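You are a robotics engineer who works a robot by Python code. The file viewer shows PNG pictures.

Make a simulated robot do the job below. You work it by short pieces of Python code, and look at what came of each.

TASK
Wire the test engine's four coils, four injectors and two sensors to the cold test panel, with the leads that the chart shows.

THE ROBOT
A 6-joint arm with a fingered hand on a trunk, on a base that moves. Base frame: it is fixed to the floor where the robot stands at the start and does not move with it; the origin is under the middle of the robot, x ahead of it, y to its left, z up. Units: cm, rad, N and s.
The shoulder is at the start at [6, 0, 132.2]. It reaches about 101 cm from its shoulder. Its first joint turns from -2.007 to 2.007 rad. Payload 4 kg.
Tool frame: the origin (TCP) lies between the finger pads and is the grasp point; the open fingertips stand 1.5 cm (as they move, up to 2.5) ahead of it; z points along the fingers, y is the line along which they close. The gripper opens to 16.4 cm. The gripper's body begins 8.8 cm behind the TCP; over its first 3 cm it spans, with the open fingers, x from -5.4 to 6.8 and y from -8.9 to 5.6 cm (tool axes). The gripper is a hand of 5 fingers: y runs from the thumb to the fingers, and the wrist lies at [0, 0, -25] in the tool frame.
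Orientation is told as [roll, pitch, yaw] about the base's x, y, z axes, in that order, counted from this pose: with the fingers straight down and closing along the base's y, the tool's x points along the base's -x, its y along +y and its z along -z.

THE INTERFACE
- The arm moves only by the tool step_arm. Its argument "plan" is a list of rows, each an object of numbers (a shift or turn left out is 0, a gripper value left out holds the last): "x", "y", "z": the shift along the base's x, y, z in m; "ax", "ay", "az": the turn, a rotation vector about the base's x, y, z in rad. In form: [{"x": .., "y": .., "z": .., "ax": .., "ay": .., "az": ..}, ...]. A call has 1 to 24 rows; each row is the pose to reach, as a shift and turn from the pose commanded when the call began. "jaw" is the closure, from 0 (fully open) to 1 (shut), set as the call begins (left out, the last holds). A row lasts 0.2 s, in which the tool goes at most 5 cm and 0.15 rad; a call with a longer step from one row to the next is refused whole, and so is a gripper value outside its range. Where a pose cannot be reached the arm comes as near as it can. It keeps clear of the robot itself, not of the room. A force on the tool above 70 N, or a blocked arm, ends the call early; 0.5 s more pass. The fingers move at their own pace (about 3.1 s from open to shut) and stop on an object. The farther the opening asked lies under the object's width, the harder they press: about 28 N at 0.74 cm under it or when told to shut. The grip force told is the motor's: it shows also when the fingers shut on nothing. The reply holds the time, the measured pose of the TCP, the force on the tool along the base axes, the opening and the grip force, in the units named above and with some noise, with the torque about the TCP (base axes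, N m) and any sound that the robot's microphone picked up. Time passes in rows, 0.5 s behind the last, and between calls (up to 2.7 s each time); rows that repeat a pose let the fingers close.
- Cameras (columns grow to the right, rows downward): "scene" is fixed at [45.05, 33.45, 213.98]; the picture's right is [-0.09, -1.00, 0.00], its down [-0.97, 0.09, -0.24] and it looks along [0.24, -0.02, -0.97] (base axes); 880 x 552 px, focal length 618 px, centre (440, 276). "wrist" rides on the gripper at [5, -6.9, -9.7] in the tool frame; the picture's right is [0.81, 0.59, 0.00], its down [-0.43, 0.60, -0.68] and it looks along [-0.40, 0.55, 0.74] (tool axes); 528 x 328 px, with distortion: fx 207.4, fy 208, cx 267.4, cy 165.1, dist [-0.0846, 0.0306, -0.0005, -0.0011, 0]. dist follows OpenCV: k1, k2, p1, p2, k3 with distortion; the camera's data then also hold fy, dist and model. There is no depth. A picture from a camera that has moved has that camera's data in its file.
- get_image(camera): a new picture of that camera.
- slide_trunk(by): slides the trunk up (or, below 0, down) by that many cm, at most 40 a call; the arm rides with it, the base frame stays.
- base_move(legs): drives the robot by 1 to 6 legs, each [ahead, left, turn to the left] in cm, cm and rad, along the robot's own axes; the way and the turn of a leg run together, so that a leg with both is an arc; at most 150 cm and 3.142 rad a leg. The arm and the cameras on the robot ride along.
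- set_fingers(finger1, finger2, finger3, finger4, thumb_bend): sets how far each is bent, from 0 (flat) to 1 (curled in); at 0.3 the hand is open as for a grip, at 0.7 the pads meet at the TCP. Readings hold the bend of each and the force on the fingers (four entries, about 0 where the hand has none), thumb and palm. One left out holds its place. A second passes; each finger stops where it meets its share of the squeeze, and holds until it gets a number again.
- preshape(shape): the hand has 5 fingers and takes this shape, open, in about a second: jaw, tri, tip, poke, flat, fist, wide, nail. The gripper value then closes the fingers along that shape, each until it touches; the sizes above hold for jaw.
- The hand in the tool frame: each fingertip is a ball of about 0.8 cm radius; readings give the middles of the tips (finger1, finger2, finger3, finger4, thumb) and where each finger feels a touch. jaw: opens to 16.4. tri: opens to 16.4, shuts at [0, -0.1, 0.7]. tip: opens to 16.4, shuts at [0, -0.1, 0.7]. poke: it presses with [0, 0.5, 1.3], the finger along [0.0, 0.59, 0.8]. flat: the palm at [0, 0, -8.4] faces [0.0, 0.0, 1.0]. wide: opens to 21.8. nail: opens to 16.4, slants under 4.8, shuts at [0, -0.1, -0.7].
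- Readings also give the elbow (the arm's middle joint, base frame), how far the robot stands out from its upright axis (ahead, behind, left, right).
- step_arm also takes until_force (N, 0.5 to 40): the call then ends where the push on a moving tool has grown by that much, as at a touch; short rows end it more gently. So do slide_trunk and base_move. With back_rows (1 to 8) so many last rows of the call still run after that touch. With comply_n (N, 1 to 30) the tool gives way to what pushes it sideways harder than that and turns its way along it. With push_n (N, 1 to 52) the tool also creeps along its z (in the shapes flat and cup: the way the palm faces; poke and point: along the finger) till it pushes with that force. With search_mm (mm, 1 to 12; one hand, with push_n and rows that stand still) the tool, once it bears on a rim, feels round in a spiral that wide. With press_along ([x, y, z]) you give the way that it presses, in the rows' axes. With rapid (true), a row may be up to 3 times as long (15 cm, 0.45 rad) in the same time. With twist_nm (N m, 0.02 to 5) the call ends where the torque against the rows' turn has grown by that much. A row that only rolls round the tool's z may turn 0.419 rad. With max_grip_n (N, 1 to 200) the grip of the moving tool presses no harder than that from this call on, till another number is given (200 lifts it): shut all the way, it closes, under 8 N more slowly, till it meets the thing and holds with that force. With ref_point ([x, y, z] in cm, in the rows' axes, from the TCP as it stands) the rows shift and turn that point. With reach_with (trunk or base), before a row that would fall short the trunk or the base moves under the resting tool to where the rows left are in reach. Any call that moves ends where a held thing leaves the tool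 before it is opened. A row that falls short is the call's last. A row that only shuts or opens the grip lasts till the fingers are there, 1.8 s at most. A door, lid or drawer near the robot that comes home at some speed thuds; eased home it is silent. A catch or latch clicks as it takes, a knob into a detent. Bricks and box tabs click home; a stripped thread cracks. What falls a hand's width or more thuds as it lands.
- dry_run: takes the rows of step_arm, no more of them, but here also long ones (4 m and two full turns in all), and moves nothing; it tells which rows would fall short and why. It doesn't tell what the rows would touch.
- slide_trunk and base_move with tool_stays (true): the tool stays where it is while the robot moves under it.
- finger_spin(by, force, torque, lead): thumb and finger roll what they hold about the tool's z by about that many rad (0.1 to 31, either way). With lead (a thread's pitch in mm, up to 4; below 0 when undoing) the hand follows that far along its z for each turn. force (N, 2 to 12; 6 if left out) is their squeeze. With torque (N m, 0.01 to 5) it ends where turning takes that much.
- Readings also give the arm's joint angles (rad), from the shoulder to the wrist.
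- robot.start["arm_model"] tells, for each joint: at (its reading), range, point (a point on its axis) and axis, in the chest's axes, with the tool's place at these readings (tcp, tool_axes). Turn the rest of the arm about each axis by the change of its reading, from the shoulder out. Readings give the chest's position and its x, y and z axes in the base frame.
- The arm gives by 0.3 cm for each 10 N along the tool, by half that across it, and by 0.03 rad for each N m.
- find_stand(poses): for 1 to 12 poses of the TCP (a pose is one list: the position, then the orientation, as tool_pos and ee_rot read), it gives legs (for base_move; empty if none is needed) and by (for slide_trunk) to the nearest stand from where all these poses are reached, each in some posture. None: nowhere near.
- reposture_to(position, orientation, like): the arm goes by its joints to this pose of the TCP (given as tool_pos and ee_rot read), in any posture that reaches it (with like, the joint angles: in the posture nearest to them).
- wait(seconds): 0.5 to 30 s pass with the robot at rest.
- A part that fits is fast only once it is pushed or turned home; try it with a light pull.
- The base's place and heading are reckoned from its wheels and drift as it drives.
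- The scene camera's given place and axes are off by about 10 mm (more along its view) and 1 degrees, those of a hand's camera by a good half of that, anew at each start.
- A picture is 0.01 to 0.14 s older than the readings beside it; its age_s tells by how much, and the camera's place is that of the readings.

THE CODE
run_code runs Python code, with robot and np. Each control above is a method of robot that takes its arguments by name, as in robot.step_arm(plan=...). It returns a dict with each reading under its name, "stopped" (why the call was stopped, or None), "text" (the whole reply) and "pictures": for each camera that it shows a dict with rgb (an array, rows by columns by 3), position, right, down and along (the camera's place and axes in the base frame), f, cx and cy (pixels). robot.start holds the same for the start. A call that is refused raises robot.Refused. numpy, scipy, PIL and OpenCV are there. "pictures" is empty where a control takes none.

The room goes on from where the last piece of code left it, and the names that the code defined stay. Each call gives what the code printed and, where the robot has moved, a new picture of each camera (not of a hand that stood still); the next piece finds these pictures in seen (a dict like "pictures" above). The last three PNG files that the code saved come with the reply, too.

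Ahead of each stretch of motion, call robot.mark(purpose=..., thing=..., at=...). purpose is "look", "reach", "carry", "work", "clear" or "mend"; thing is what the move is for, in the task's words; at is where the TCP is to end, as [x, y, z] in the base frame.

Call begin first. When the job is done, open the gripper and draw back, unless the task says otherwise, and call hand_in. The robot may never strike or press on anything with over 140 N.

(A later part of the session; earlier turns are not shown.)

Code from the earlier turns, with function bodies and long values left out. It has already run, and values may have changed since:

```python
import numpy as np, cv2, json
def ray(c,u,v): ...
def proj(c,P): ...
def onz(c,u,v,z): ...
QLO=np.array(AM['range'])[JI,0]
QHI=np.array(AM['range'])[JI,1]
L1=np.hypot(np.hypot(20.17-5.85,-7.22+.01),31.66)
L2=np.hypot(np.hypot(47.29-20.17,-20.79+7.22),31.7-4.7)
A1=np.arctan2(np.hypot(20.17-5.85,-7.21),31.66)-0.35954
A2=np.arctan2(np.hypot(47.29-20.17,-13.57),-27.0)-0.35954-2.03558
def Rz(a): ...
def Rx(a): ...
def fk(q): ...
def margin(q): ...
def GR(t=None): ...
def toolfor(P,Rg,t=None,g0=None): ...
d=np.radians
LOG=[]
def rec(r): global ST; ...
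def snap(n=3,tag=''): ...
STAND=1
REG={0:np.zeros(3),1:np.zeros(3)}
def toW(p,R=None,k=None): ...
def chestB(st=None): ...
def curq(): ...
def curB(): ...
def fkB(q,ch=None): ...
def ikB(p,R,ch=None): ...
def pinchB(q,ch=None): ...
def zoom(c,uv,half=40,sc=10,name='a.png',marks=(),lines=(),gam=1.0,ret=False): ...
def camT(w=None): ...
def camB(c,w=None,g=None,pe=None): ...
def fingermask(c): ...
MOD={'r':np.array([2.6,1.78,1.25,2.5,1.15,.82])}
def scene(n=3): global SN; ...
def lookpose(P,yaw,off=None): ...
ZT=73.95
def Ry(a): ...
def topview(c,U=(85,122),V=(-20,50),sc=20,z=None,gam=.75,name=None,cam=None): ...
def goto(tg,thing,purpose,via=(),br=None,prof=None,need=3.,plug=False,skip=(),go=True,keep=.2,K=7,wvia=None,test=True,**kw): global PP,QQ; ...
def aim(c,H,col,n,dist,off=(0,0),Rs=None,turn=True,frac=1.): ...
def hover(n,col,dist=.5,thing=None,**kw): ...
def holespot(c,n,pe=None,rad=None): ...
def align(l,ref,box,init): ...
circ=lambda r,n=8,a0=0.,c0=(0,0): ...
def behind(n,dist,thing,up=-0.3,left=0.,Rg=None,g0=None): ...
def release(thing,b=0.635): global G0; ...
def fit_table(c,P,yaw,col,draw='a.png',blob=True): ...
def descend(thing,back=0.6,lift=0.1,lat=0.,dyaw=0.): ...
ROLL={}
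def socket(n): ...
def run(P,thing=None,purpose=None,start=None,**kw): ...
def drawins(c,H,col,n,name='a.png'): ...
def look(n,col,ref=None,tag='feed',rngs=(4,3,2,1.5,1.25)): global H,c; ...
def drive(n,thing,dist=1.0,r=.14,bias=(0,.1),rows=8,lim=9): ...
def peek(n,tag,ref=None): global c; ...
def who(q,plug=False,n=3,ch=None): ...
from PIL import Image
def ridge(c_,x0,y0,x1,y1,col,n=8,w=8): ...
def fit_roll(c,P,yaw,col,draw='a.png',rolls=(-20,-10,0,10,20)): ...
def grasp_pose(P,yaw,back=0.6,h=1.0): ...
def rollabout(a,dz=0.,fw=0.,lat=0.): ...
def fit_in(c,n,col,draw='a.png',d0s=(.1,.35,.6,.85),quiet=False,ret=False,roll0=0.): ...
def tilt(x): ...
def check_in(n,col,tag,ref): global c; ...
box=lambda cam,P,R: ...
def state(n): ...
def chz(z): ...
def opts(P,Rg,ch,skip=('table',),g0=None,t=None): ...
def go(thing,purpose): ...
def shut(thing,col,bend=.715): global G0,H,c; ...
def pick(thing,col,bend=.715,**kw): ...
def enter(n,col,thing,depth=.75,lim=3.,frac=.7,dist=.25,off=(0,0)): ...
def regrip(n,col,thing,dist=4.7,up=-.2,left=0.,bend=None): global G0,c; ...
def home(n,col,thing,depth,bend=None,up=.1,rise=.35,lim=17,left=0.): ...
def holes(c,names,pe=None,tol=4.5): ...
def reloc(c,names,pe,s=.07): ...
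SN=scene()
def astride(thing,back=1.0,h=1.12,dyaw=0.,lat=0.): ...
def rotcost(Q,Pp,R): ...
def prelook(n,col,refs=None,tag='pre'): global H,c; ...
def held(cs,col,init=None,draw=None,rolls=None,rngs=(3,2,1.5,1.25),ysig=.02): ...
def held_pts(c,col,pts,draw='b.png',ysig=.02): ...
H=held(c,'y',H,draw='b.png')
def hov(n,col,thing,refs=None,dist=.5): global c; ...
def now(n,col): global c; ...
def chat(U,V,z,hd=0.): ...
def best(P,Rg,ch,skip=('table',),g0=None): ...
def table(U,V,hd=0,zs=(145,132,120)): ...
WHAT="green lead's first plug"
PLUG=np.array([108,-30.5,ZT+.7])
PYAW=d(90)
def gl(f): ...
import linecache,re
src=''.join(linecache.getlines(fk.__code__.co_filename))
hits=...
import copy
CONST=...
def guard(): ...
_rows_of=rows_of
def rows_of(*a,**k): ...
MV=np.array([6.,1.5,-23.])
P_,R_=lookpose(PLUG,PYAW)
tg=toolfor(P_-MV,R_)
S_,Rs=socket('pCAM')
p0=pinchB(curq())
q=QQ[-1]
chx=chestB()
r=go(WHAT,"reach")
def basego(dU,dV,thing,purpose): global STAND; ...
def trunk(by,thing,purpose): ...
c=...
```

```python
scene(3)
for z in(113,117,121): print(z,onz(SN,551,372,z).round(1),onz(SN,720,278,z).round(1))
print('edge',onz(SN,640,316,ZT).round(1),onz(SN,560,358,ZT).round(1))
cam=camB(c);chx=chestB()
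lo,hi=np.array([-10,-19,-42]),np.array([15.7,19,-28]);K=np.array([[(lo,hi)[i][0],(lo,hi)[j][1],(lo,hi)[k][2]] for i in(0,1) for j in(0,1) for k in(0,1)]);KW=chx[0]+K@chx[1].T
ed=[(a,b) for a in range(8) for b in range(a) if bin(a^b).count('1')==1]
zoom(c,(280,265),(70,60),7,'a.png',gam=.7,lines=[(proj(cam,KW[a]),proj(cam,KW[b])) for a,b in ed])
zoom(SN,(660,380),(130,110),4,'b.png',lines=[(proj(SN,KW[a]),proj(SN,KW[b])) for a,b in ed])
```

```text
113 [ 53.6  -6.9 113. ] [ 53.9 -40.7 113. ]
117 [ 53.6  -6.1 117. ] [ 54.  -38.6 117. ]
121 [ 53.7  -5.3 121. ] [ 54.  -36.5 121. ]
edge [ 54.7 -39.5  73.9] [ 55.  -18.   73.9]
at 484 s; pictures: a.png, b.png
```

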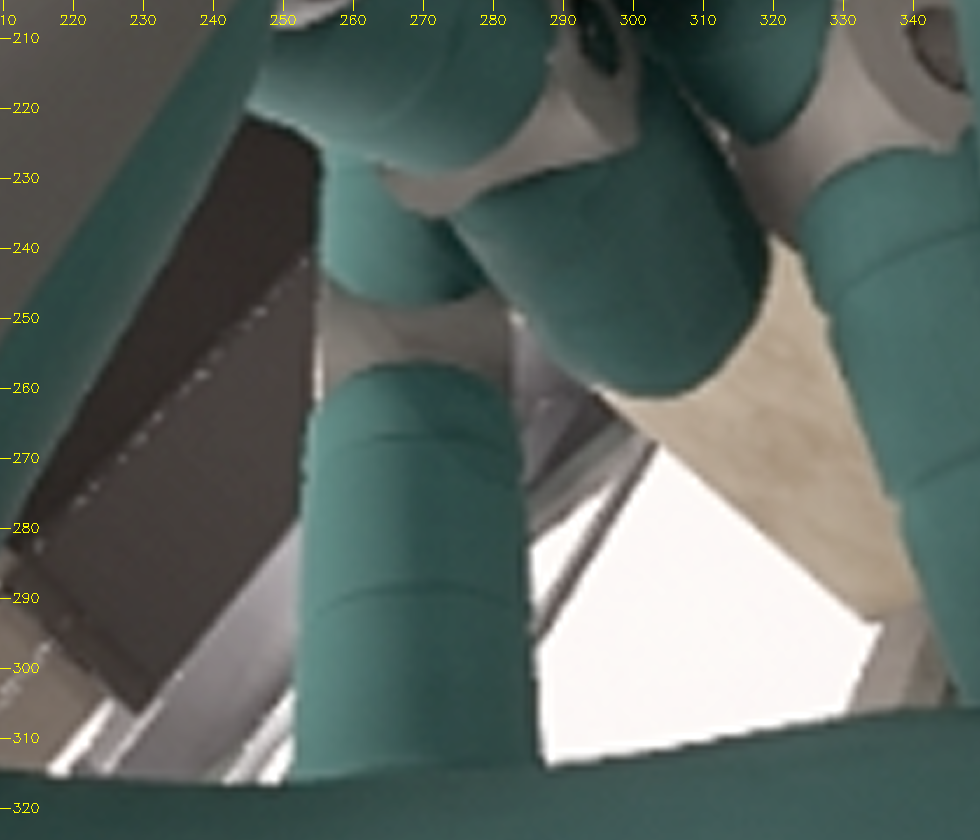

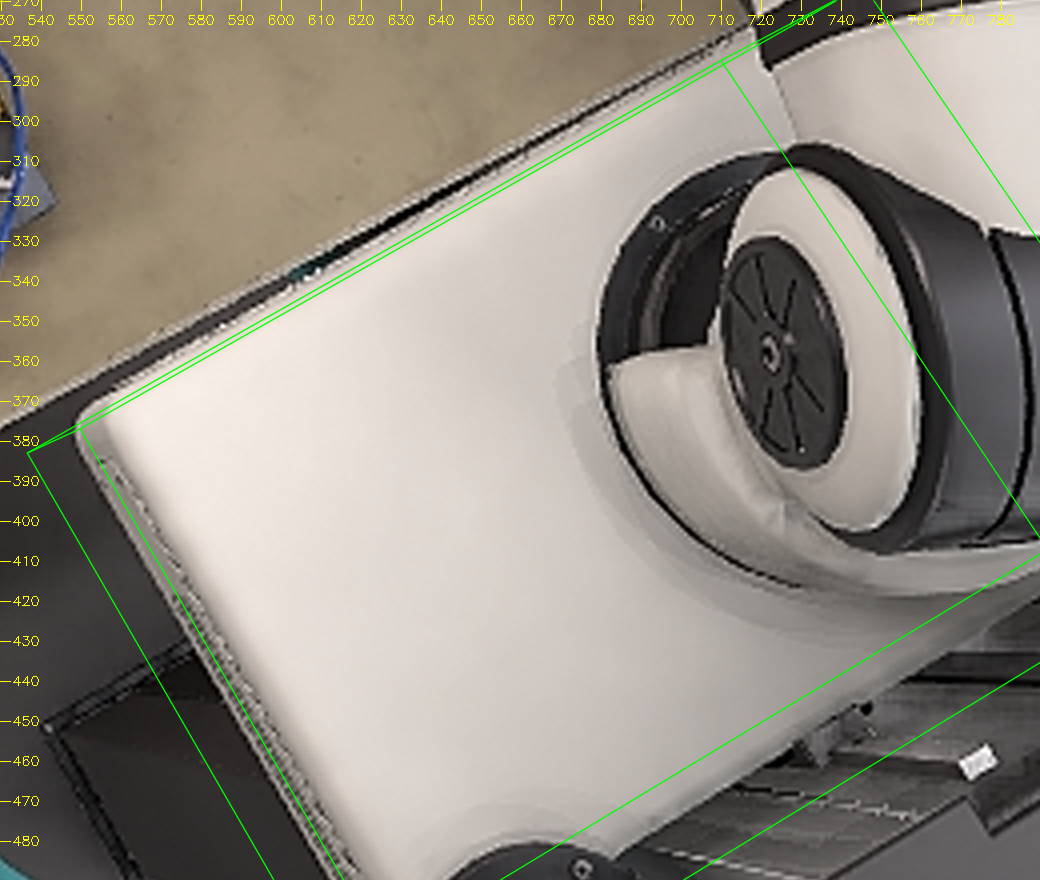

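```python
trunk(-23,WHAT,"reach")
c=snap(3,'look '+WHAT);PLUG,PYAW=fit_table(c,np.array([107.8,-30.5,ZT+.7]),d(87),'g');print(curq().round(2),pinchB(curq()).round(1))
```

```text
chest [ 37.6 -24.8 121.8] None [0.1, 0.2] []
flat fit [107.71 -30.67  74.59] yaw 87.1 n 56 med 0.28
table fit [107.81 -30.72] yaw 86.2 n 97 med 0.1
[ 0.39  1.41  0.85 -2.5  -1.23 -1.65] [107.7 -34.8  79.9]
at 487 s; pictures: scene, wrist, a.png
```

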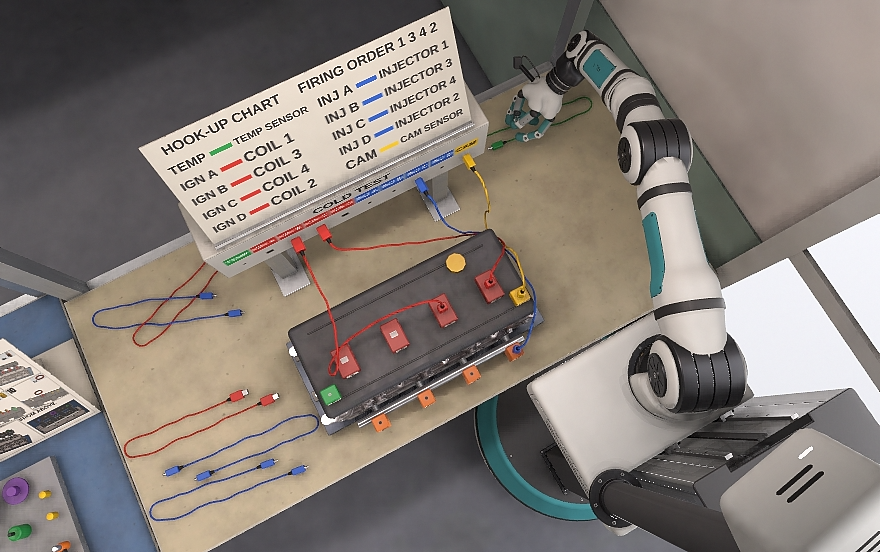

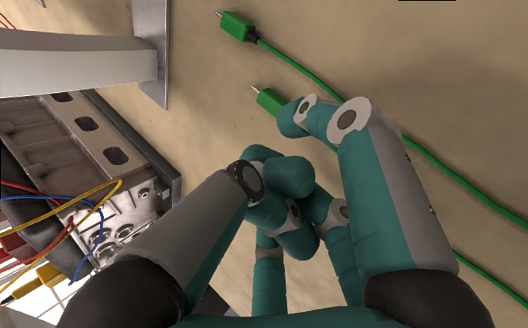

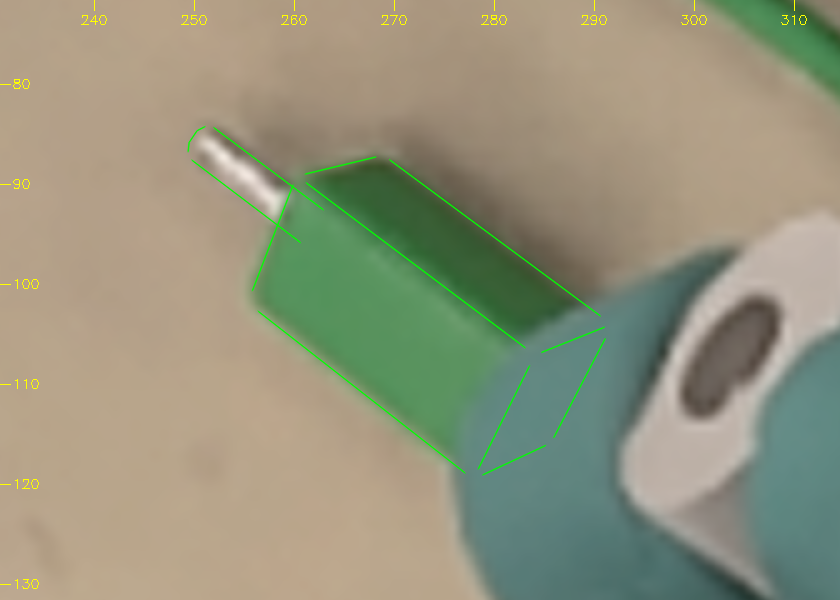

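```python
pick(WHAT,'g',back=1.0,h=1.1)
H=held(c,'g',H,draw='b.png')
```

```text
tips f1,f3 (fwd,left,above table) [[-0.83, -2.05, 0.91], [-0.9, 2.07, 1.02]]
tips f1,f3 (fwd,left,above table) [[-1.15, -2.08, 1.03], [-1.03, 2.12, 1.01]]
!! stopped stopped in row 1: the held thing left the tool; the commanded pose is now the measured one err 0.14
tips f1,f3 (fwd,left,above table) [[-0.94, -2.21, 0.97], [-0.89, 1.93, 1.15]]
bend [0.66, 0.66] fingers [5.7, 0.0, 5.8, 0.0]
tips f1,f3 (fwd,left,above table) [[-0.59, -1.26, 1.21], [-0.66, 1.1, 1.25]]
held: centre [ 0.67  0.   -0.25] roll,pitch,yaw [-1.4  2.1  0.7] sd [2.1 1.8 1.5] tip [ 3.47  0.03 -0.35] score 27
held: centre [ 0.79  0.2  -0.51] roll,pitch,yaw [-1.5  1.8  0.1] tip [ 3.59  0.21 -0.6 ] score 27
at 491 s; pictures: scene, wrist, a.png, b.png
```

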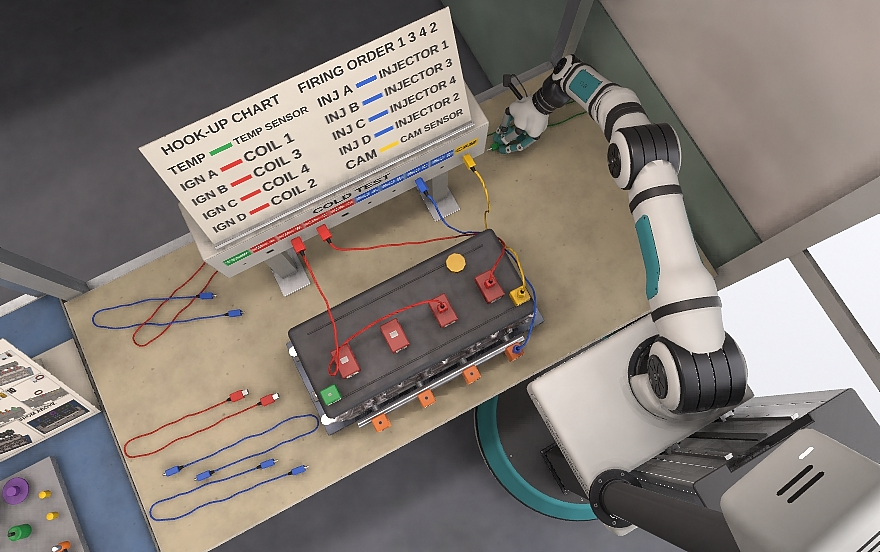

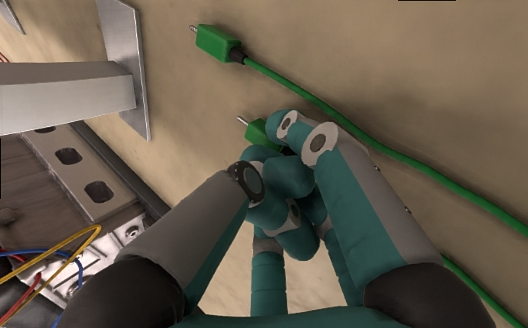

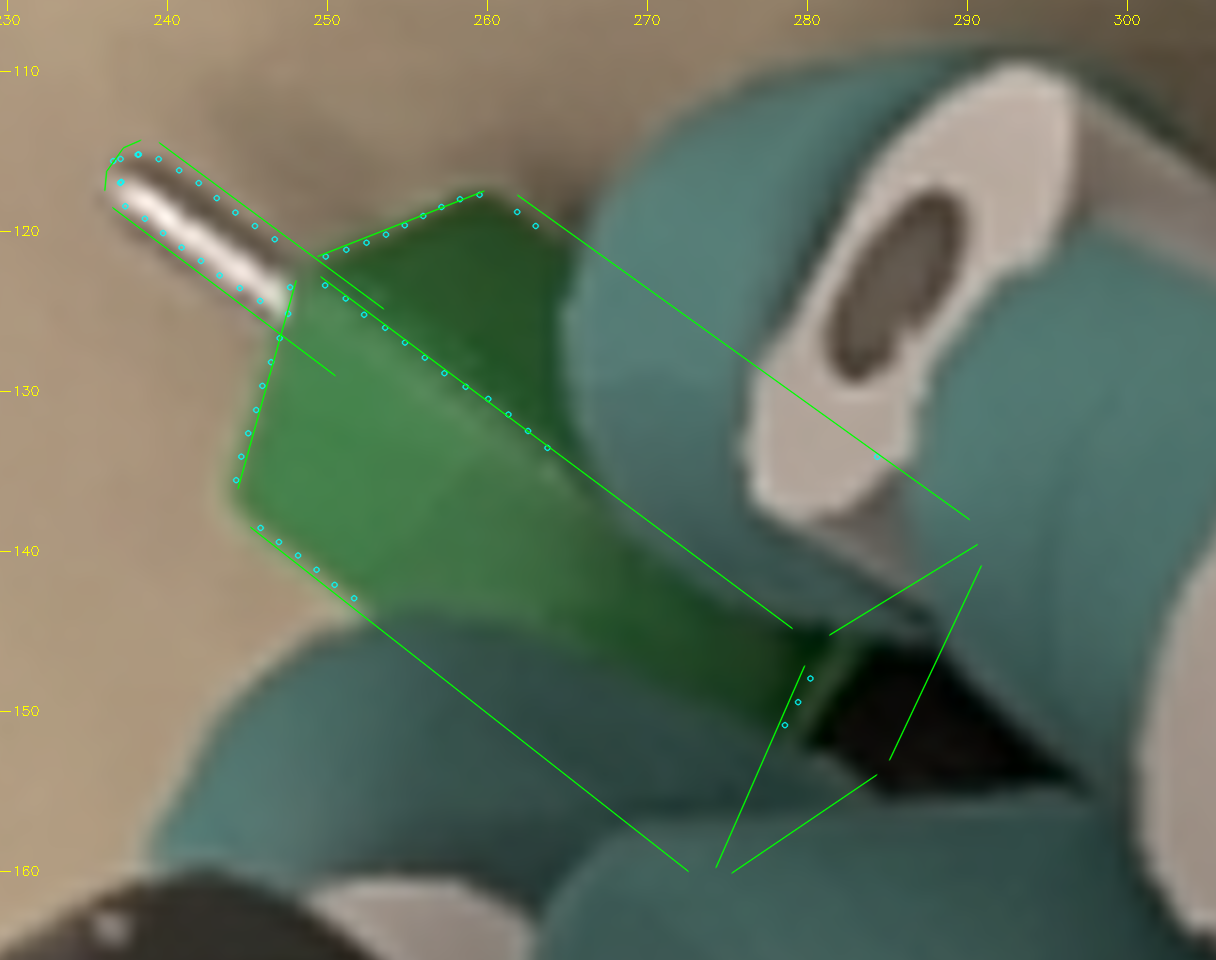

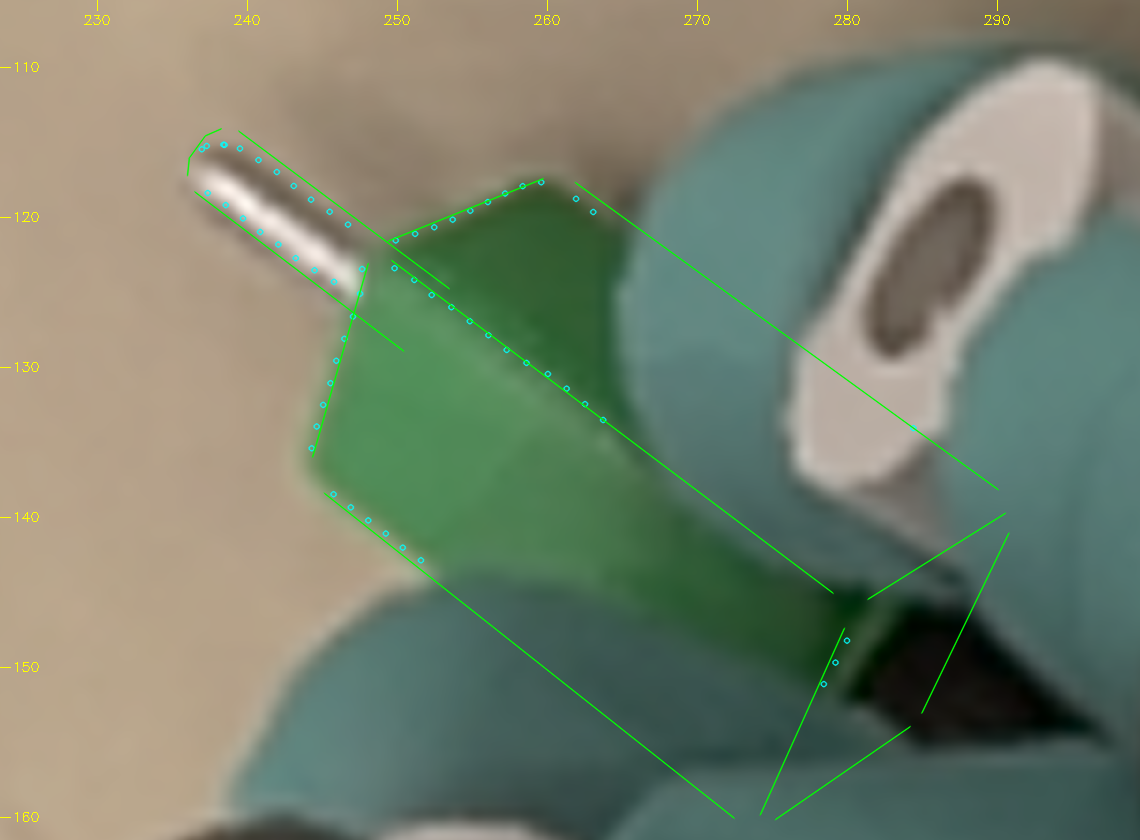

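```python
MOD['g']=np.array([2.77,1.37,1.37,2.75,0.25,-1.])
trunk(23.5,"green lead to panel TEMP","carry")
chx=chestB()
for rel in((44,10,175),(48,5,174),(48,-5,174),(50,0,172)):
  for yw in(0,25,50):
    for pit in(55,75):
        P=np.array([chx[0][0]+rel[0],chx[0][1]+rel[1],rel[2]]);o=[a for a in opts(P,Rz(d(yw))@Ry(-d(pit)),chx) if a[0][4]<0]
        if o: print(rel,yw,pit,o)
ROLL['pTEMP']=0;S_,Rs=socket('pTEMP');print(opts(S_-Rs[:,0]*6,Rs,chat(32,46,145.3)),curq().round(2))
```

```text
chest [ 37.8 -24.7 145. ] None [5.3, 5.2] []
[([0.37, 0.88, 2.08, 2.68, 0.48, 0.77], 0.19, 5.2), ([0.37, 0.88, 2.08, -0.47, -0.48, -2.37], 0.48, 5.2)] [ 0.35  1.44  0.92 -2.43 -1.09 -1.65]
at 495 s; pictures: scene, wrist
```

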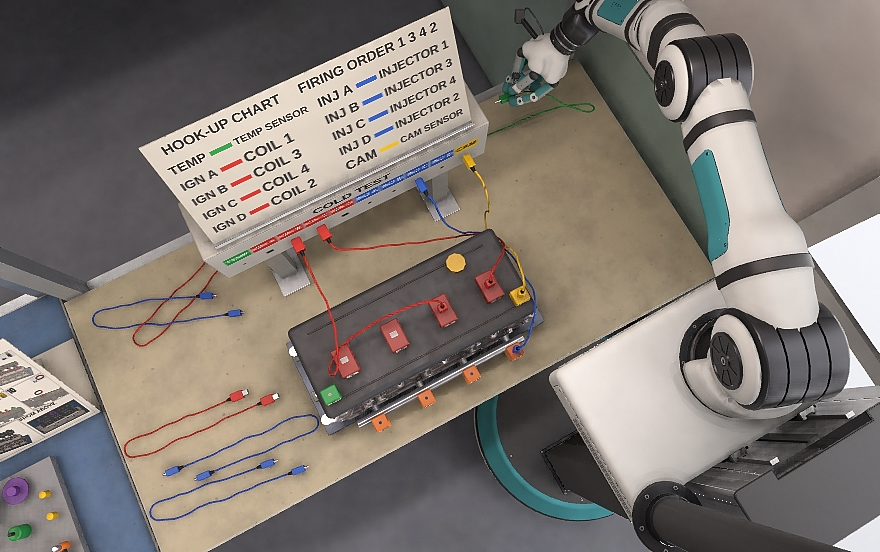

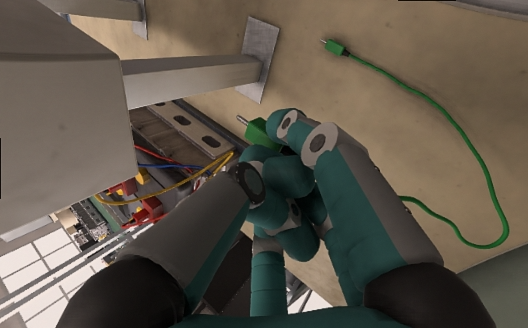

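```python
res=[]
for ru in(42,45,48,51):
 for rv_ in(12,18,24):
  for yw in(30,45,60,75,90):
    for pit in(50,65,80):
        P=np.array([chx[0][0]+ru,chx[0][1]+rv_,174]);o=[a for a in opts(P,Rz(d(yw))@Ry(-d(pit)),chx) if a[0][4]<-.4 and a[1]>.2]
        if o: res.append((ru,rv_,yw,pit,o[0]))
for a in res[:22]: print(a)
```

```text
at 495 s; pictures: none, as the robot has not moved
```

```python
print(QLO,QHI,L1,L2,A1,A2)
for q in([-.4,-.05,1.5,0,-.5,-2.04],[-.4,0,1.3,0,-.5,-2.04],[-.4,0,1.6,0,-.6,-2.04],[-.4,-.1,1.7,0,-.6,-2.04],[-.4,-.1,1.7,-1.,-.9,-1.5],[-.2,-.1,1.7,-1.3,-1.1,-1.2]):
    q=np.array(q);p,R=fkB(q);Rg=R@GR();print(q,pinchB(q).round(0),'plug',Rg[:,0].round(2),'n',Rg[:,2].round(2),round(margin(q),2),'wrist',(chx[0]+chx[1]@fk(q)[3]).round(0))
```

```text
[-1.95 -0.31  0.03 -2.86 -1.41 -3.  ] [1.95 2.71 2.57 2.86 1.41 3.  ] 35.48805573710682 40.60343950947998 0.10921564151774477 -0.09687230448849204
Traceback (most recent call last):
  File "code320", line 3, in <module>
    q=np.array(q);p,R=fkB(q);Rg=R@GR();print(q,pinchB(q).round(0),'plug',Rg[:,0].round(2),'n',Rg[:,2].round(2),round(margin(q),2),'wrist',(chx[0]+chx[1]@fk(q)[3]).round(0))
                  ^^^
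ValueError: too many values to unpack (expected 2)
at 495 s; pictures: none, as the robot has not moved
```

```python
for q in([-.4,-.05,1.5,0,-.5,-2.04],[-.4,0,1.3,0,-.5,-2.04],[-.4,0,1.6,0,-.6,-2.04],[-.4,-.1,1.7,0,-.6,-2.04],[-.4,-.1,1.7,-1.,-.9,-1.5],[-.2,-.1,1.7,-1.3,-1.1,-1.2],[-.3,-.1,2.0,-.8,-1.1,-1.5],[-.3,-.1,2.0,-.4,-1.1,-1.8]):
    q=np.array(q);p,R=fkB(q)[:2];Rg=R@GR();print(q,pinchB(q).round(0),'plug',Rg[:,0].round(2),'n',Rg[:,2].round(2),round(margin(q),2),'wrist',(chx[0]+chx[1]@fk(q)[3]).round(0))
```

```text
[-0.4  -0.05  1.5   0.   -0.5  -2.04] [101.   1. 204.] plug [ 0.22 -0.3   0.93] n [-0.77 -0.64 -0.03] 0.26 wrist [ 82.  -8. 189.]
[-0.4   0.    1.3   0.   -0.5  -2.04] [ 99.   0. 213.] plug [ 0.09 -0.36  0.93] n [-0.75 -0.63 -0.17] 0.31 wrist [ 82.  -8. 195.]
[-0.4   0.    1.6   0.   -0.6  -2.04] [104.   2. 197.] plug [ 0.26 -0.28  0.92] n [-0.77 -0.64  0.02] 0.31 wrist [ 84.  -7. 183.]
[-0.4  -0.1   1.7   0.   -0.6  -2.04] [101.   1. 197.] plug [ 0.26 -0.28  0.92] n [-0.77 -0.64  0.02] 0.21 wrist [ 81.  -8. 183.]
[-0.4 -0.1  1.7 -1.  -0.9 -1.5] [ 89.  14. 193.] plug [-0.03  0.26  0.97] n [-0.42 -0.88  0.22] 0.21 wrist [ 81.  -8. 183.]
[-0.2 -0.1  1.7 -1.3 -1.1 -1.2] [ 91.   9. 189.] plug [0.03 0.42 0.91] n [-0.31 -0.86  0.4 ] 0.21 wrist [ 84. -16. 183.]
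[-0.3 -0.1  2.  -0.8 -1.1 -1.5] [ 92.   9. 182.] plug [0.2  0.12 0.97] n [-0.35 -0.92  0.18] 0.21 wrist [ 82. -12. 171.]
[-0.3 -0.1  2.  -0.4 -1.1 -1.8] [ 96.   2. 187.] plug [ 0.11 -0.14  0.98] n [-0.61 -0.79 -0.05] 0.21 wrist [ 82. -12. 171.]
at 495 s; pictures: none, as the robot has not moved
```

```python
for rv_ in(-5,5,15,25,35):
  found=0
  for ru in range(40,66,2):
    for yw in(30,40,50,60,70,80,90):
      for pit in(30,45,60,75):
        P=np.array([chx[0][0]+ru,chx[0][1]+rv_,173]);o=[q for q in ikB(*toolfor(P,Rz(d(yw))@Ry(-d(pit))),chx) if q[4]<-.4 and margin(q)>.15]
        if o and found<3: print(ru,rv_,yw,pit,o[0].round(2));found+=1
```

```text
58 -5 40 30 [ 0.56 -0.14  1.73 -1.98 -1.26 -0.83]
60 -5 40 30 [ 0.53 -0.09  1.68 -1.99 -1.23 -0.82]
60 -5 40 45 [ 0.58 -0.11  1.86 -1.65 -1.24 -1.09]
58 5 50 30 [ 0.36 -0.15  1.74 -1.99 -1.24 -0.83]
60 5 50 30 [ 0.35 -0.1   1.69 -1.99 -1.22 -0.82]
60 5 50 45 [ 0.39 -0.11  1.87 -1.65 -1.23 -1.09]
56 15 60 30 [ 0.16 -0.16  1.76 -1.99 -1.22 -0.81]
58 15 60 30 [ 0.16 -0.11  1.7  -1.99 -1.21 -0.81]
58 15 60 45 [ 0.2  -0.13  1.88 -1.65 -1.21 -1.09]
54 25 70 30 [-0.05 -0.12  1.72 -2.   -1.18 -0.8 ]
54 25 70 45 [-0.   -0.14  1.9  -1.65 -1.18 -1.09]
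56 25 50 75 [-0.17 -0.16  2.26 -0.71 -1.13 -1.86]
48 35 70 75 [-0.33 -0.14  2.23 -0.85 -1.24 -1.74]
48 35 80 30 [-0.28 -0.13  1.73 -2.   -1.13 -0.77]
48 35 80 45 [-0.23 -0.16  1.91 -1.64 -1.13 -1.08]
at 495 s; pictures: none, as the robot has not moved
```

```python
Pc=np.array([chx[0][0]+59.5,chx[0][1]-8,175.]);tg=toolfor(Pc,Rz(d(34))@Ry(-d(40)));p0=pinchB(curq())
goto(tg,"green lead to panel TEMP","carry",via=[[104,-34,120],[100,-35,148]],br=1,plug=True,go=False,prof=[(.5,.62)])
for q in QQ[::6]:
    Rg=fkB(q)[1]@GR();print(pinchB(q).round(0),'pitch %.0f yaw %.0f roll %.0f'%tuple(np.degrees([np.arcsin(Rg[2,0]),np.arctan2(Rg[1,0],Rg[0,0]),np.arcsin(Rg[2,1])])),q.round(2))
```

```text
min clear 7.11 at 42 (sphere 26), margin 0.15, min|j6| 1.09, rows 19
[108, -31, 99]:8.8 [106, -33, 108]:9.5 [105, -34, 117]:8.1 [103, -34, 126]:7.3 [102, -35, 136]:7.1 [100, -35, 146]:7.1 [99, -35, 156]:7.8 [98, -34, 165]:9.4 [97, -33, 175]:11.9
[ 0.35  1.44  0.92 -2.43 -1.09 -1.65] -> [ 0.61 -0.14  1.79 -1.78 -1.18 -0.94] turn [1.13, 1.13]
20 rows; every row is in reach
[108. -31.  99.] pitch -0 yaw 86 roll -0 [ 0.35  1.44  0.92 -2.43 -1.09 -1.65]
[107. -32. 104.] pitch 3 yaw 83 roll -1 [ 0.39  1.29  1.1  -2.36 -1.09 -1.69]
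[106. -33. 109.] pitch 6 yaw 79 roll -2 [ 0.43  1.15  1.26 -2.29 -1.09 -1.72]
[105. -34. 115.] pitch 8 yaw 75 roll -2 [ 0.46  1.01  1.4  -2.23 -1.1  -1.73]
[104. -34. 120.] pitch 11 yaw 72 roll -3 [ 0.49  0.87  1.52 -2.17 -1.12 -1.73]
[103. -34. 126.] pitch 14 yaw 68 roll -3 [ 0.52  0.74  1.62 -2.11 -1.15 -1.7 ]
[102. -35. 132.] pitch 17 yaw 64 roll -4 [ 0.55  0.61  1.7  -2.07 -1.18 -1.66]
[101. -35. 138.] pitch 20 yaw 61 roll -4 [ 0.57  0.49  1.76 -2.02 -1.21 -1.61]
[101. -35. 144.] pitch 23 yaw 57 roll -4 [ 0.59  0.37  1.81 -1.97 -1.24 -1.53]
[100. -35. 150.] pitch 26 yaw 53 roll -3 [ 0.61  0.25  1.84 -1.93 -1.26 -1.44]
[ 99. -35. 156.] pitch 30 yaw 49 roll -3 [ 0.62  0.15  1.85 -1.89 -1.26 -1.34]
[ 99. -34. 161.] pitch 33 yaw 44 roll -2 [ 0.63  0.05  1.85 -1.85 -1.26 -1.23]
[ 98. -34. 167.] pitch 36 yaw 40 roll -1 [ 0.63 -0.04  1.83 -1.81 -1.23 -1.11]
[ 97. -33. 173.] pitch 39 yaw 36 roll -0 [ 0.62 -0.12  1.8  -1.79 -1.2  -0.98]
at 495 s; pictures: scene, wrist
```

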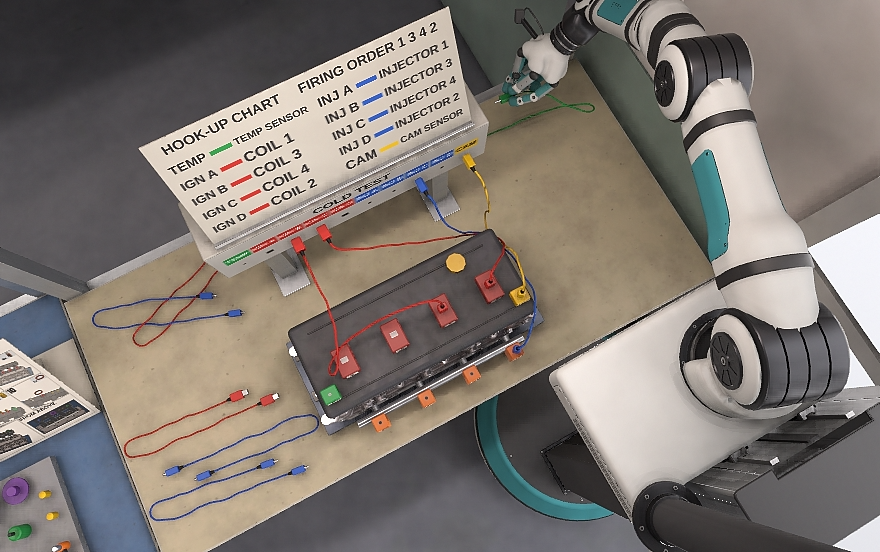

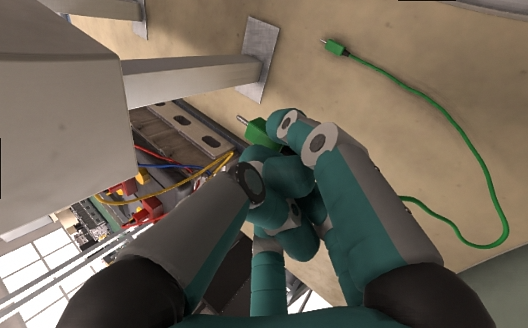

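```python
X=np.array([[100,-40,185],[95,-58,190],[120,-58,180],[120,10,190],[90,20,190],[80,-45,185]])
rows=[]
for i,c_ in enumerate(LOG):
    if 'st' not in c_: continue
    cam=camB(c_);dd=X-cam['position'];dep=dd@cam['along']/np.linalg.norm(dd,axis=1);uv=proj(cam,X)
    vis=(dep>.5)&(uv[:,0]>0)&(uv[:,0]<528)&(uv[:,1]>0)&(uv[:,1]<328)
    if vis.any(): rows.append((i,c_['tag'],vis.astype(int).tolist(),uv[vis].round().tolist()))
for r_ in rows[:40]: print(r_)
```

```text
at 495 s; pictures: none, as the robot has not moved
```

```python
zs=np.arange(80,230,2.);out=[]
for i,c_ in enumerate(LOG):
    if 'st' not in c_: continue
    cam=camB(c_);m=[]
    for uvv in((122,-58),(122,75),(122,10)):
        X=np.c_[0*zs+uvv[0],0*zs+uvv[1],zs];dd=X-cam['position'];dep=dd@cam['along']/np.linalg.norm(dd,axis=1);uv=proj(cam,X)
        vis=(dep>.45)&(uv[:,0]>0)&(uv[:,0]<528)&(uv[:,1]>0)&(uv[:,1]<328);m.append(zs[vis].max() if vis.any() else 0)
    out.append((i,c_['tag'],m))
sel=[]
for k in range(3):
    s=sorted(out,key=lambda a:-a[2][k])[:2];print(s);sel+=[a[0] for a in s]
Image.fromarray(np.vstack([np.hstack([LOG[i]['rgb'] for i in sel[j:j+2]]) for j in(0,2,4)])).save('a.png')
```

```text
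[(25, 'behind c4', [np.float64(180.0), 0, 0]), (26, 'relief c4', [np.float64(180.0), 0, 0])]
[(148, 'pre pCAM', [0, np.float64(144.0), np.float64(124.0)]), (149, 'hover pCAM', [0, np.float64(140.0), np.float64(124.0)])]
[(114, 'pre c3', [np.float64(166.0), 0, np.float64(126.0)]), (119, 'behind c3', [np.float64(162.0), 0, np.float64(124.0)])]
at 495 s; pictures: a.png
```

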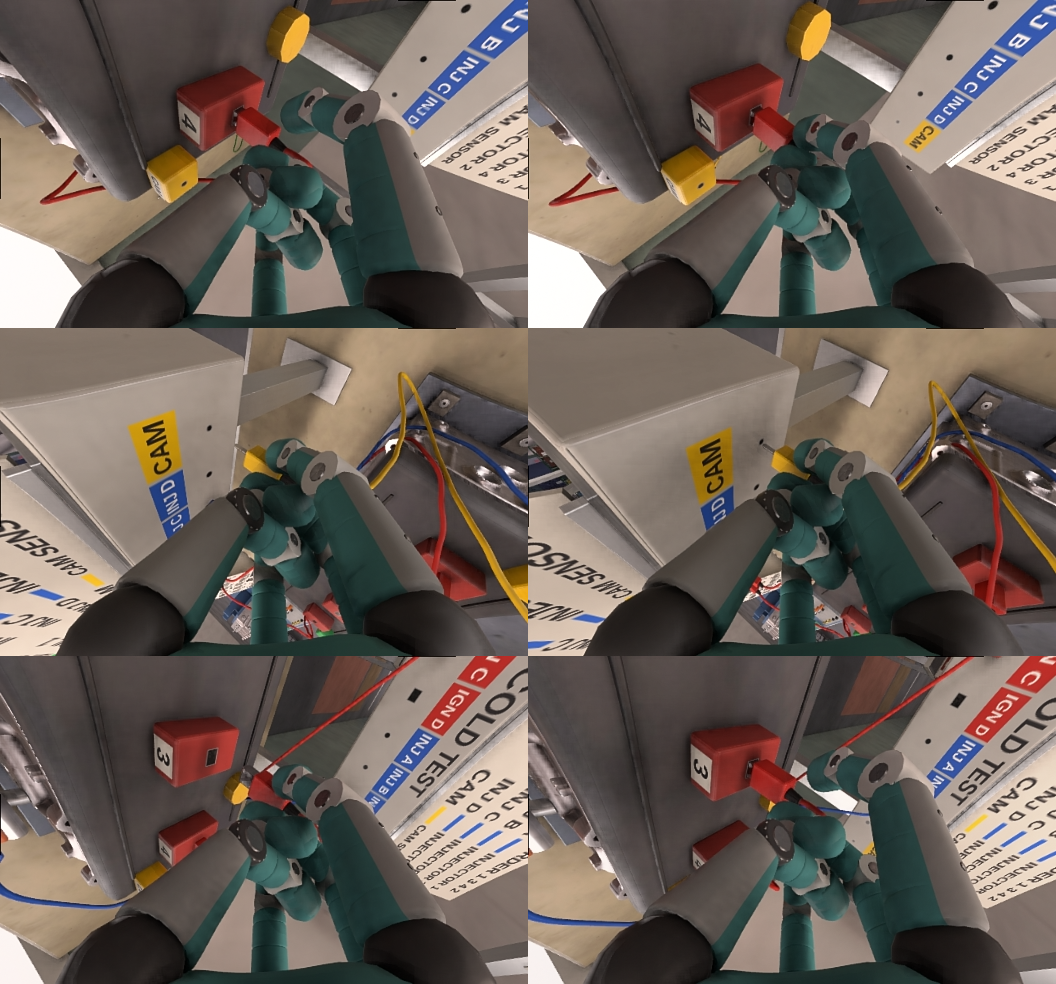

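```python
c_=LOG[25];zoom(c_,(470,260),(58,66),7,'a.png',gam=.55)
def rend(c_,plane,val,A,B,sc=6):
    cam=camB(c_);a=np.arange(A[0],A[1],np.sign(A[1]-A[0])/sc);b=np.arange(B[1],B[0],-1/sc);AA,BB=np.meshgrid(a,b)
    X=np.stack([AA,0*AA+val,BB],-1) if plane=='V' else np.stack([0*AA+val,AA,BB],-1)
    dd=X-cam['position'];bad=(dd@cam['along'])<.4*np.linalg.norm(dd,axis=-1);uv=proj(cam,X).astype(np.float32);uv[bad]=-10
    im=cv2.remap((255*(c_['rgb']/255.)**.6).astype(np.uint8),uv[...,0],uv[...,1],cv2.INTER_LINEAR)
    for z in range(B[0],B[1],10): cv2.putText(im,str(z),(2,int((B[1]-z)*sc)),0,.4,(255,255,0),1)
    for u in range(min(A),max(A),10): cv2.putText(im,str(u),(int(abs(u-A[0])*sc),12),0,.4,(255,255,0),1)
    return im
cs=[i for i,a in enumerate(LOG) if a.get('tag')=='hover cam']
Image.fromarray(np.hstack([rend(LOG[25],'V',-58,(150,40),(70,230),5),rend(LOG[cs[-1]],'V',-58,(150,40),(70,230),5)])).save('b.png');print(camB(c_)['position'])
```

```text
[ 64.67   1.8  103.4 ]
at 495 s; pictures: a.png, b.png
```

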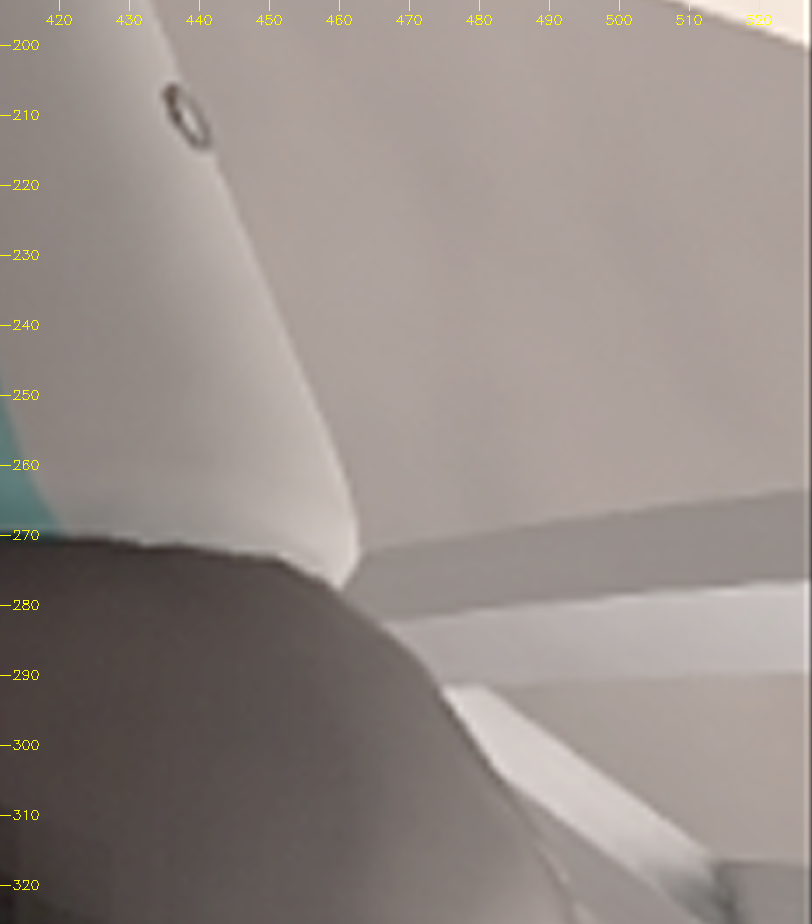

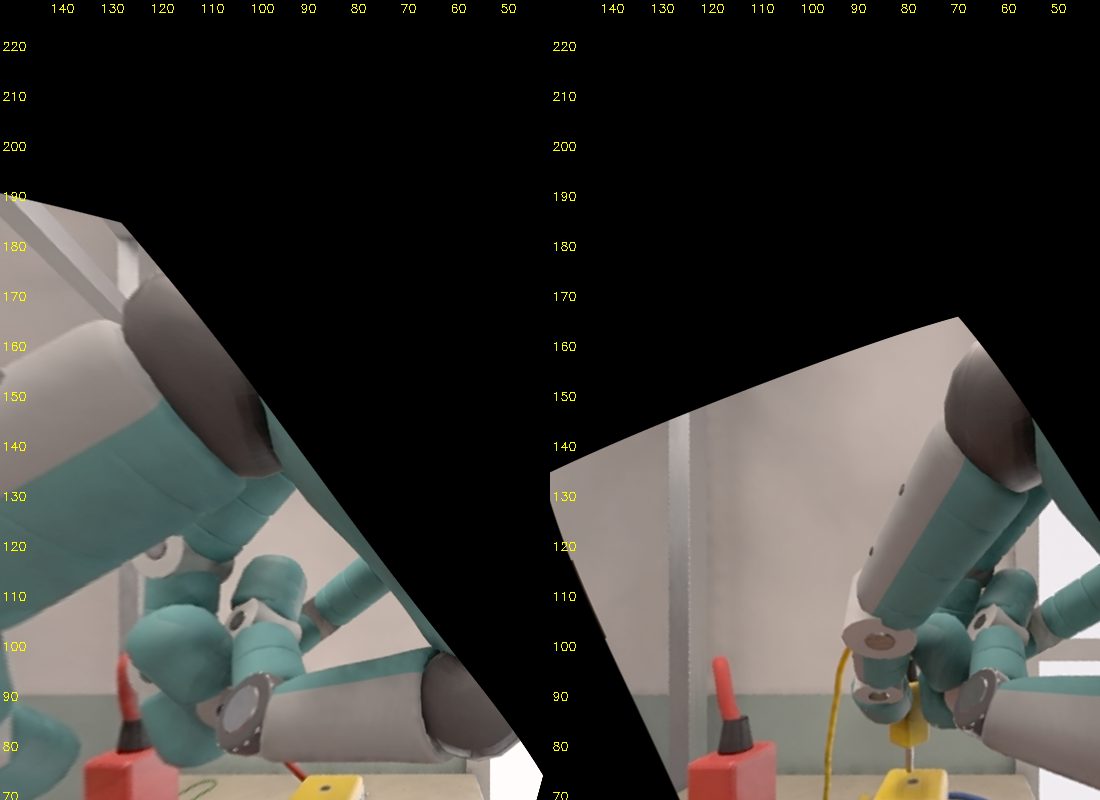

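```python
mk_=fingermask(c);print(mk_.shape,mk_.dtype,mk_.mean())
def camat(p,R):
    ct_=camT();return {**ct_,'position':p+R@ct_['position'],'right':R@ct_['right'],'down':R@ct_['down'],'along':R@ct_['along']}
G=np.array([[u,v,z] for u in(75,90,105,120) for v in(-40,-20,10,40,70) for z in(170,185)],float)
def seenby(p,R):
    cam=camat(p,R);dd=G-cam['position'];dep=dd@cam['along']/np.linalg.norm(dd,axis=1);uv=proj(cam,G)
    vis=(dep>.45)&(uv[:,0]>0)&(uv[:,0]<527)&(uv[:,1]>0)&(uv[:,1]<327)
    blk=(uv[:,1]>150)&(uv[:,1]>150+np.maximum(0,np.maximum(235-uv[:,0],uv[:,0]-400))*.85)
    return vis&~blk
res=[]
for z in(135,145):
  for yw in(0,20,40,60,80):
    for pit in(40,55,70,85):
      for rl in(-30,0,30):
        p,R=toolfor([98,-35,z],Rz(d(yw))@Ry(-d(pit))@Rx(d(rl)));o=[q for q in ikB(p,R,chx) if q[4]<-.3 and margin(q)>.1]
        if o: res.append((int(seenby(p,R).sum()),z,yw,pit,rl,o[0].round(2).tolist()))
for a in sorted(res,reverse=True)[:12]: print(a)
```

```text
(328, 528) uint8 0.1274251662971175
(22, 145, 40, 40, 0, [0.67, 0.28, 2.11, -1.57, -1.25, -1.73])
(20, 135, 40, 40, 0, [0.67, 0.5, 2.12, -1.49, -1.26, -1.98])
(16, 145, 20, 55, 0, [0.59, 0.26, 2.38, -0.97, -1.31, -2.11])
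(14, 145, 60, 40, -30, [0.67, 0.28, 2.17, -1.43, -1.28, -2.23])
(13, 145, 20, 40, 0, [0.57, 0.1, 2.35, -1.17, -0.98, -1.87])
(12, 135, 20, 40, 0, [0.57, 0.37, 2.36, -1.03, -1.11, -2.15])
(7, 145, 40, 40, -30, [0.55, 0.11, 2.41, -0.99, -1.04, -2.4])
(7, 145, 0, 40, 30, [0.61, 0.18, 2.32, -1.19, -1.13, -1.52])
(7, 135, 0, 40, 30, [0.61, 0.45, 2.32, -1.09, -1.24, -1.78])
(2, 135, 40, 40, -30, [0.55, 0.41, 2.4, -0.88, -1.21, -2.65])
at 495 s; pictures: none, as the robot has not moved
```

```python
tg=toolfor([98,-35,143],Rz(d(42))@Ry(-d(38)))
r=goto(tg,"green lead to panel TEMP","carry",via=[[104,-34,119]],br=1,plug=True)
c=snap(3,'overhead');Image.fromarray(cv2.resize((255*(c['rgb']/255.)**.8).astype(np.uint8),(1320,820),interpolation=cv2.INTER_CUBIC)).save('a.png')
```

```text
min clear 6.82 at 53 (sphere 26), margin 0.16, min|j6| 1.08, rows 12
[108, -31, 99]:8.8 [107, -32, 104]:9.3 [106, -33, 109]:8.6 [105, -34, 115]:7.5 [104, -34, 120]:7.0 [102, -34, 126]:6.8 [101, -35, 132]:6.8 [100, -35, 137]:7.1 [98, -35, 143]:7.9
[ 0.35  1.44  0.92 -2.43 -1.09 -1.65] -> [ 0.67  0.32  2.08 -1.61 -1.25 -1.75] turn [1.0, 1.0]
12 rows; every row is in reach
at [ 0.66  0.32  2.08 -1.61 -1.25 -1.74] off [ 0.05  0.05 -0.05] fingers 5.2 5.2 []
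at 499 s; pictures: scene, wrist, a.png
```

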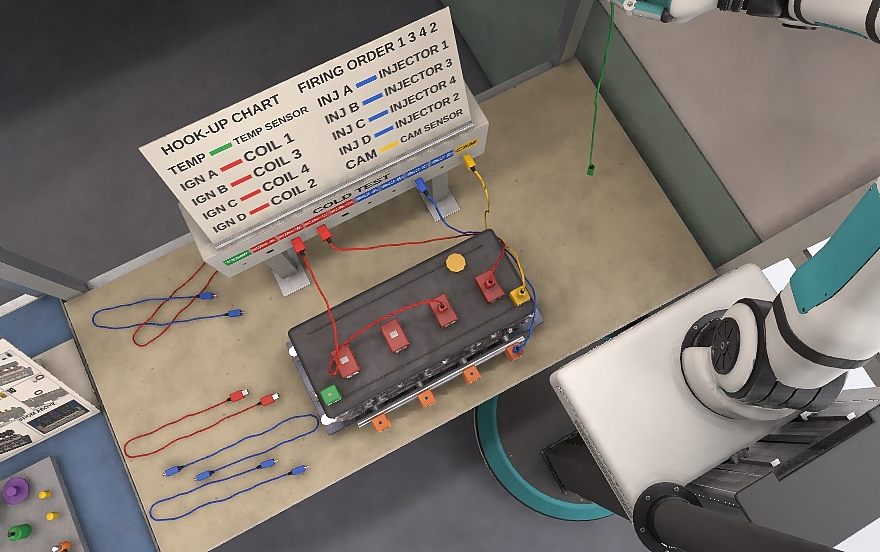

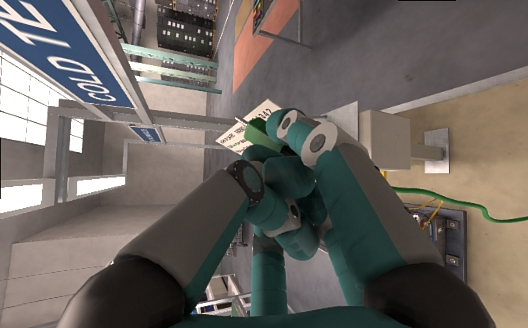

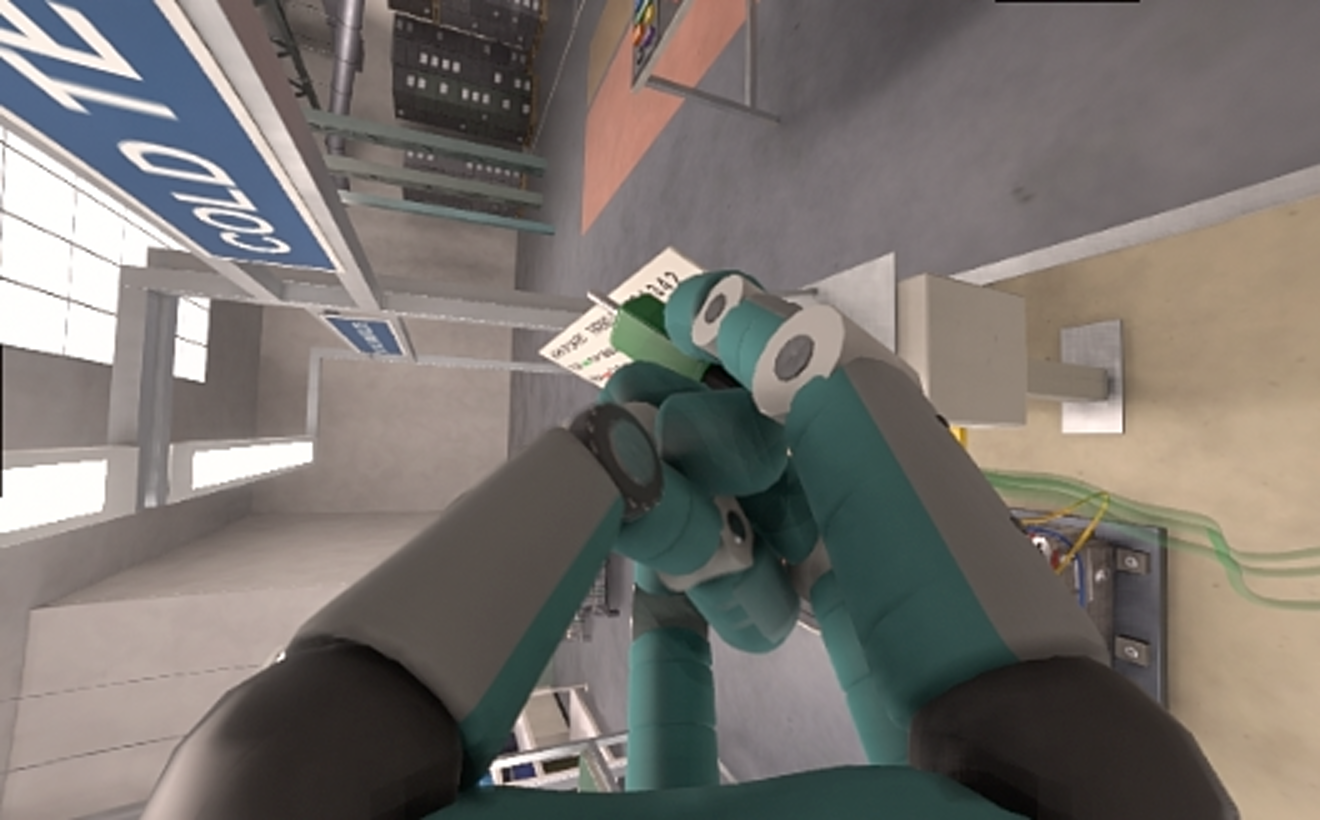

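```python
Image.fromarray(rend(c,'V',74,(40,150),(110,220),8)).save('a.png');cam=camB(c)
for uv in((42.4,183),(42.4,204),(55,178),(54,205),(0,179),(0,188),(0,213),(0,219),(50,107),(62,107),(67,200),(113,119),(152,122)):
    o,v=ray(cam,*uv);print(uv,(o+v*(73-o[1])/v[1]).round(1),'slope dU/dz %.2f'%(v[0]/v[2]))
print(cam['position'].round(1))
```

```text
(42.4, 183) [ 89.9  73.  204.5] slope dU/dz -0.11
(42.4, 204) [ 80.6  73.  204. ] slope dU/dz -0.28
(55, 178) [ 92.2  73.  200.4] slope dU/dz -0.08
(54, 205) [ 80.1  73.  200.1] slope dU/dz -0.31
(0, 179) [ 91.5  73.  216.9] slope dU/dz -0.07
(0, 188) [ 87.8  73.  216.6] slope dU/dz -0.12
(0, 213) [ 77.5  73.  215.9] slope dU/dz -0.28
(0, 219) [ 75.1  73.  215.8] slope dU/dz -0.31
(50, 107) [124.1  73.  203.9] slope dU/dz 0.50
(62, 107) [124.8  73.  199.8] slope dU/dz 0.56
(67, 200) [ 82.2  73.  195.7] slope dU/dz -0.30
(113, 119) [121.6  73.  179.6] slope dU/dz 0.82
(152, 122) [122.   73.  162.1] slope dU/dz 1.90
[ 96.2 -46.9 148.5]
at 499 s; pictures: a.png
```

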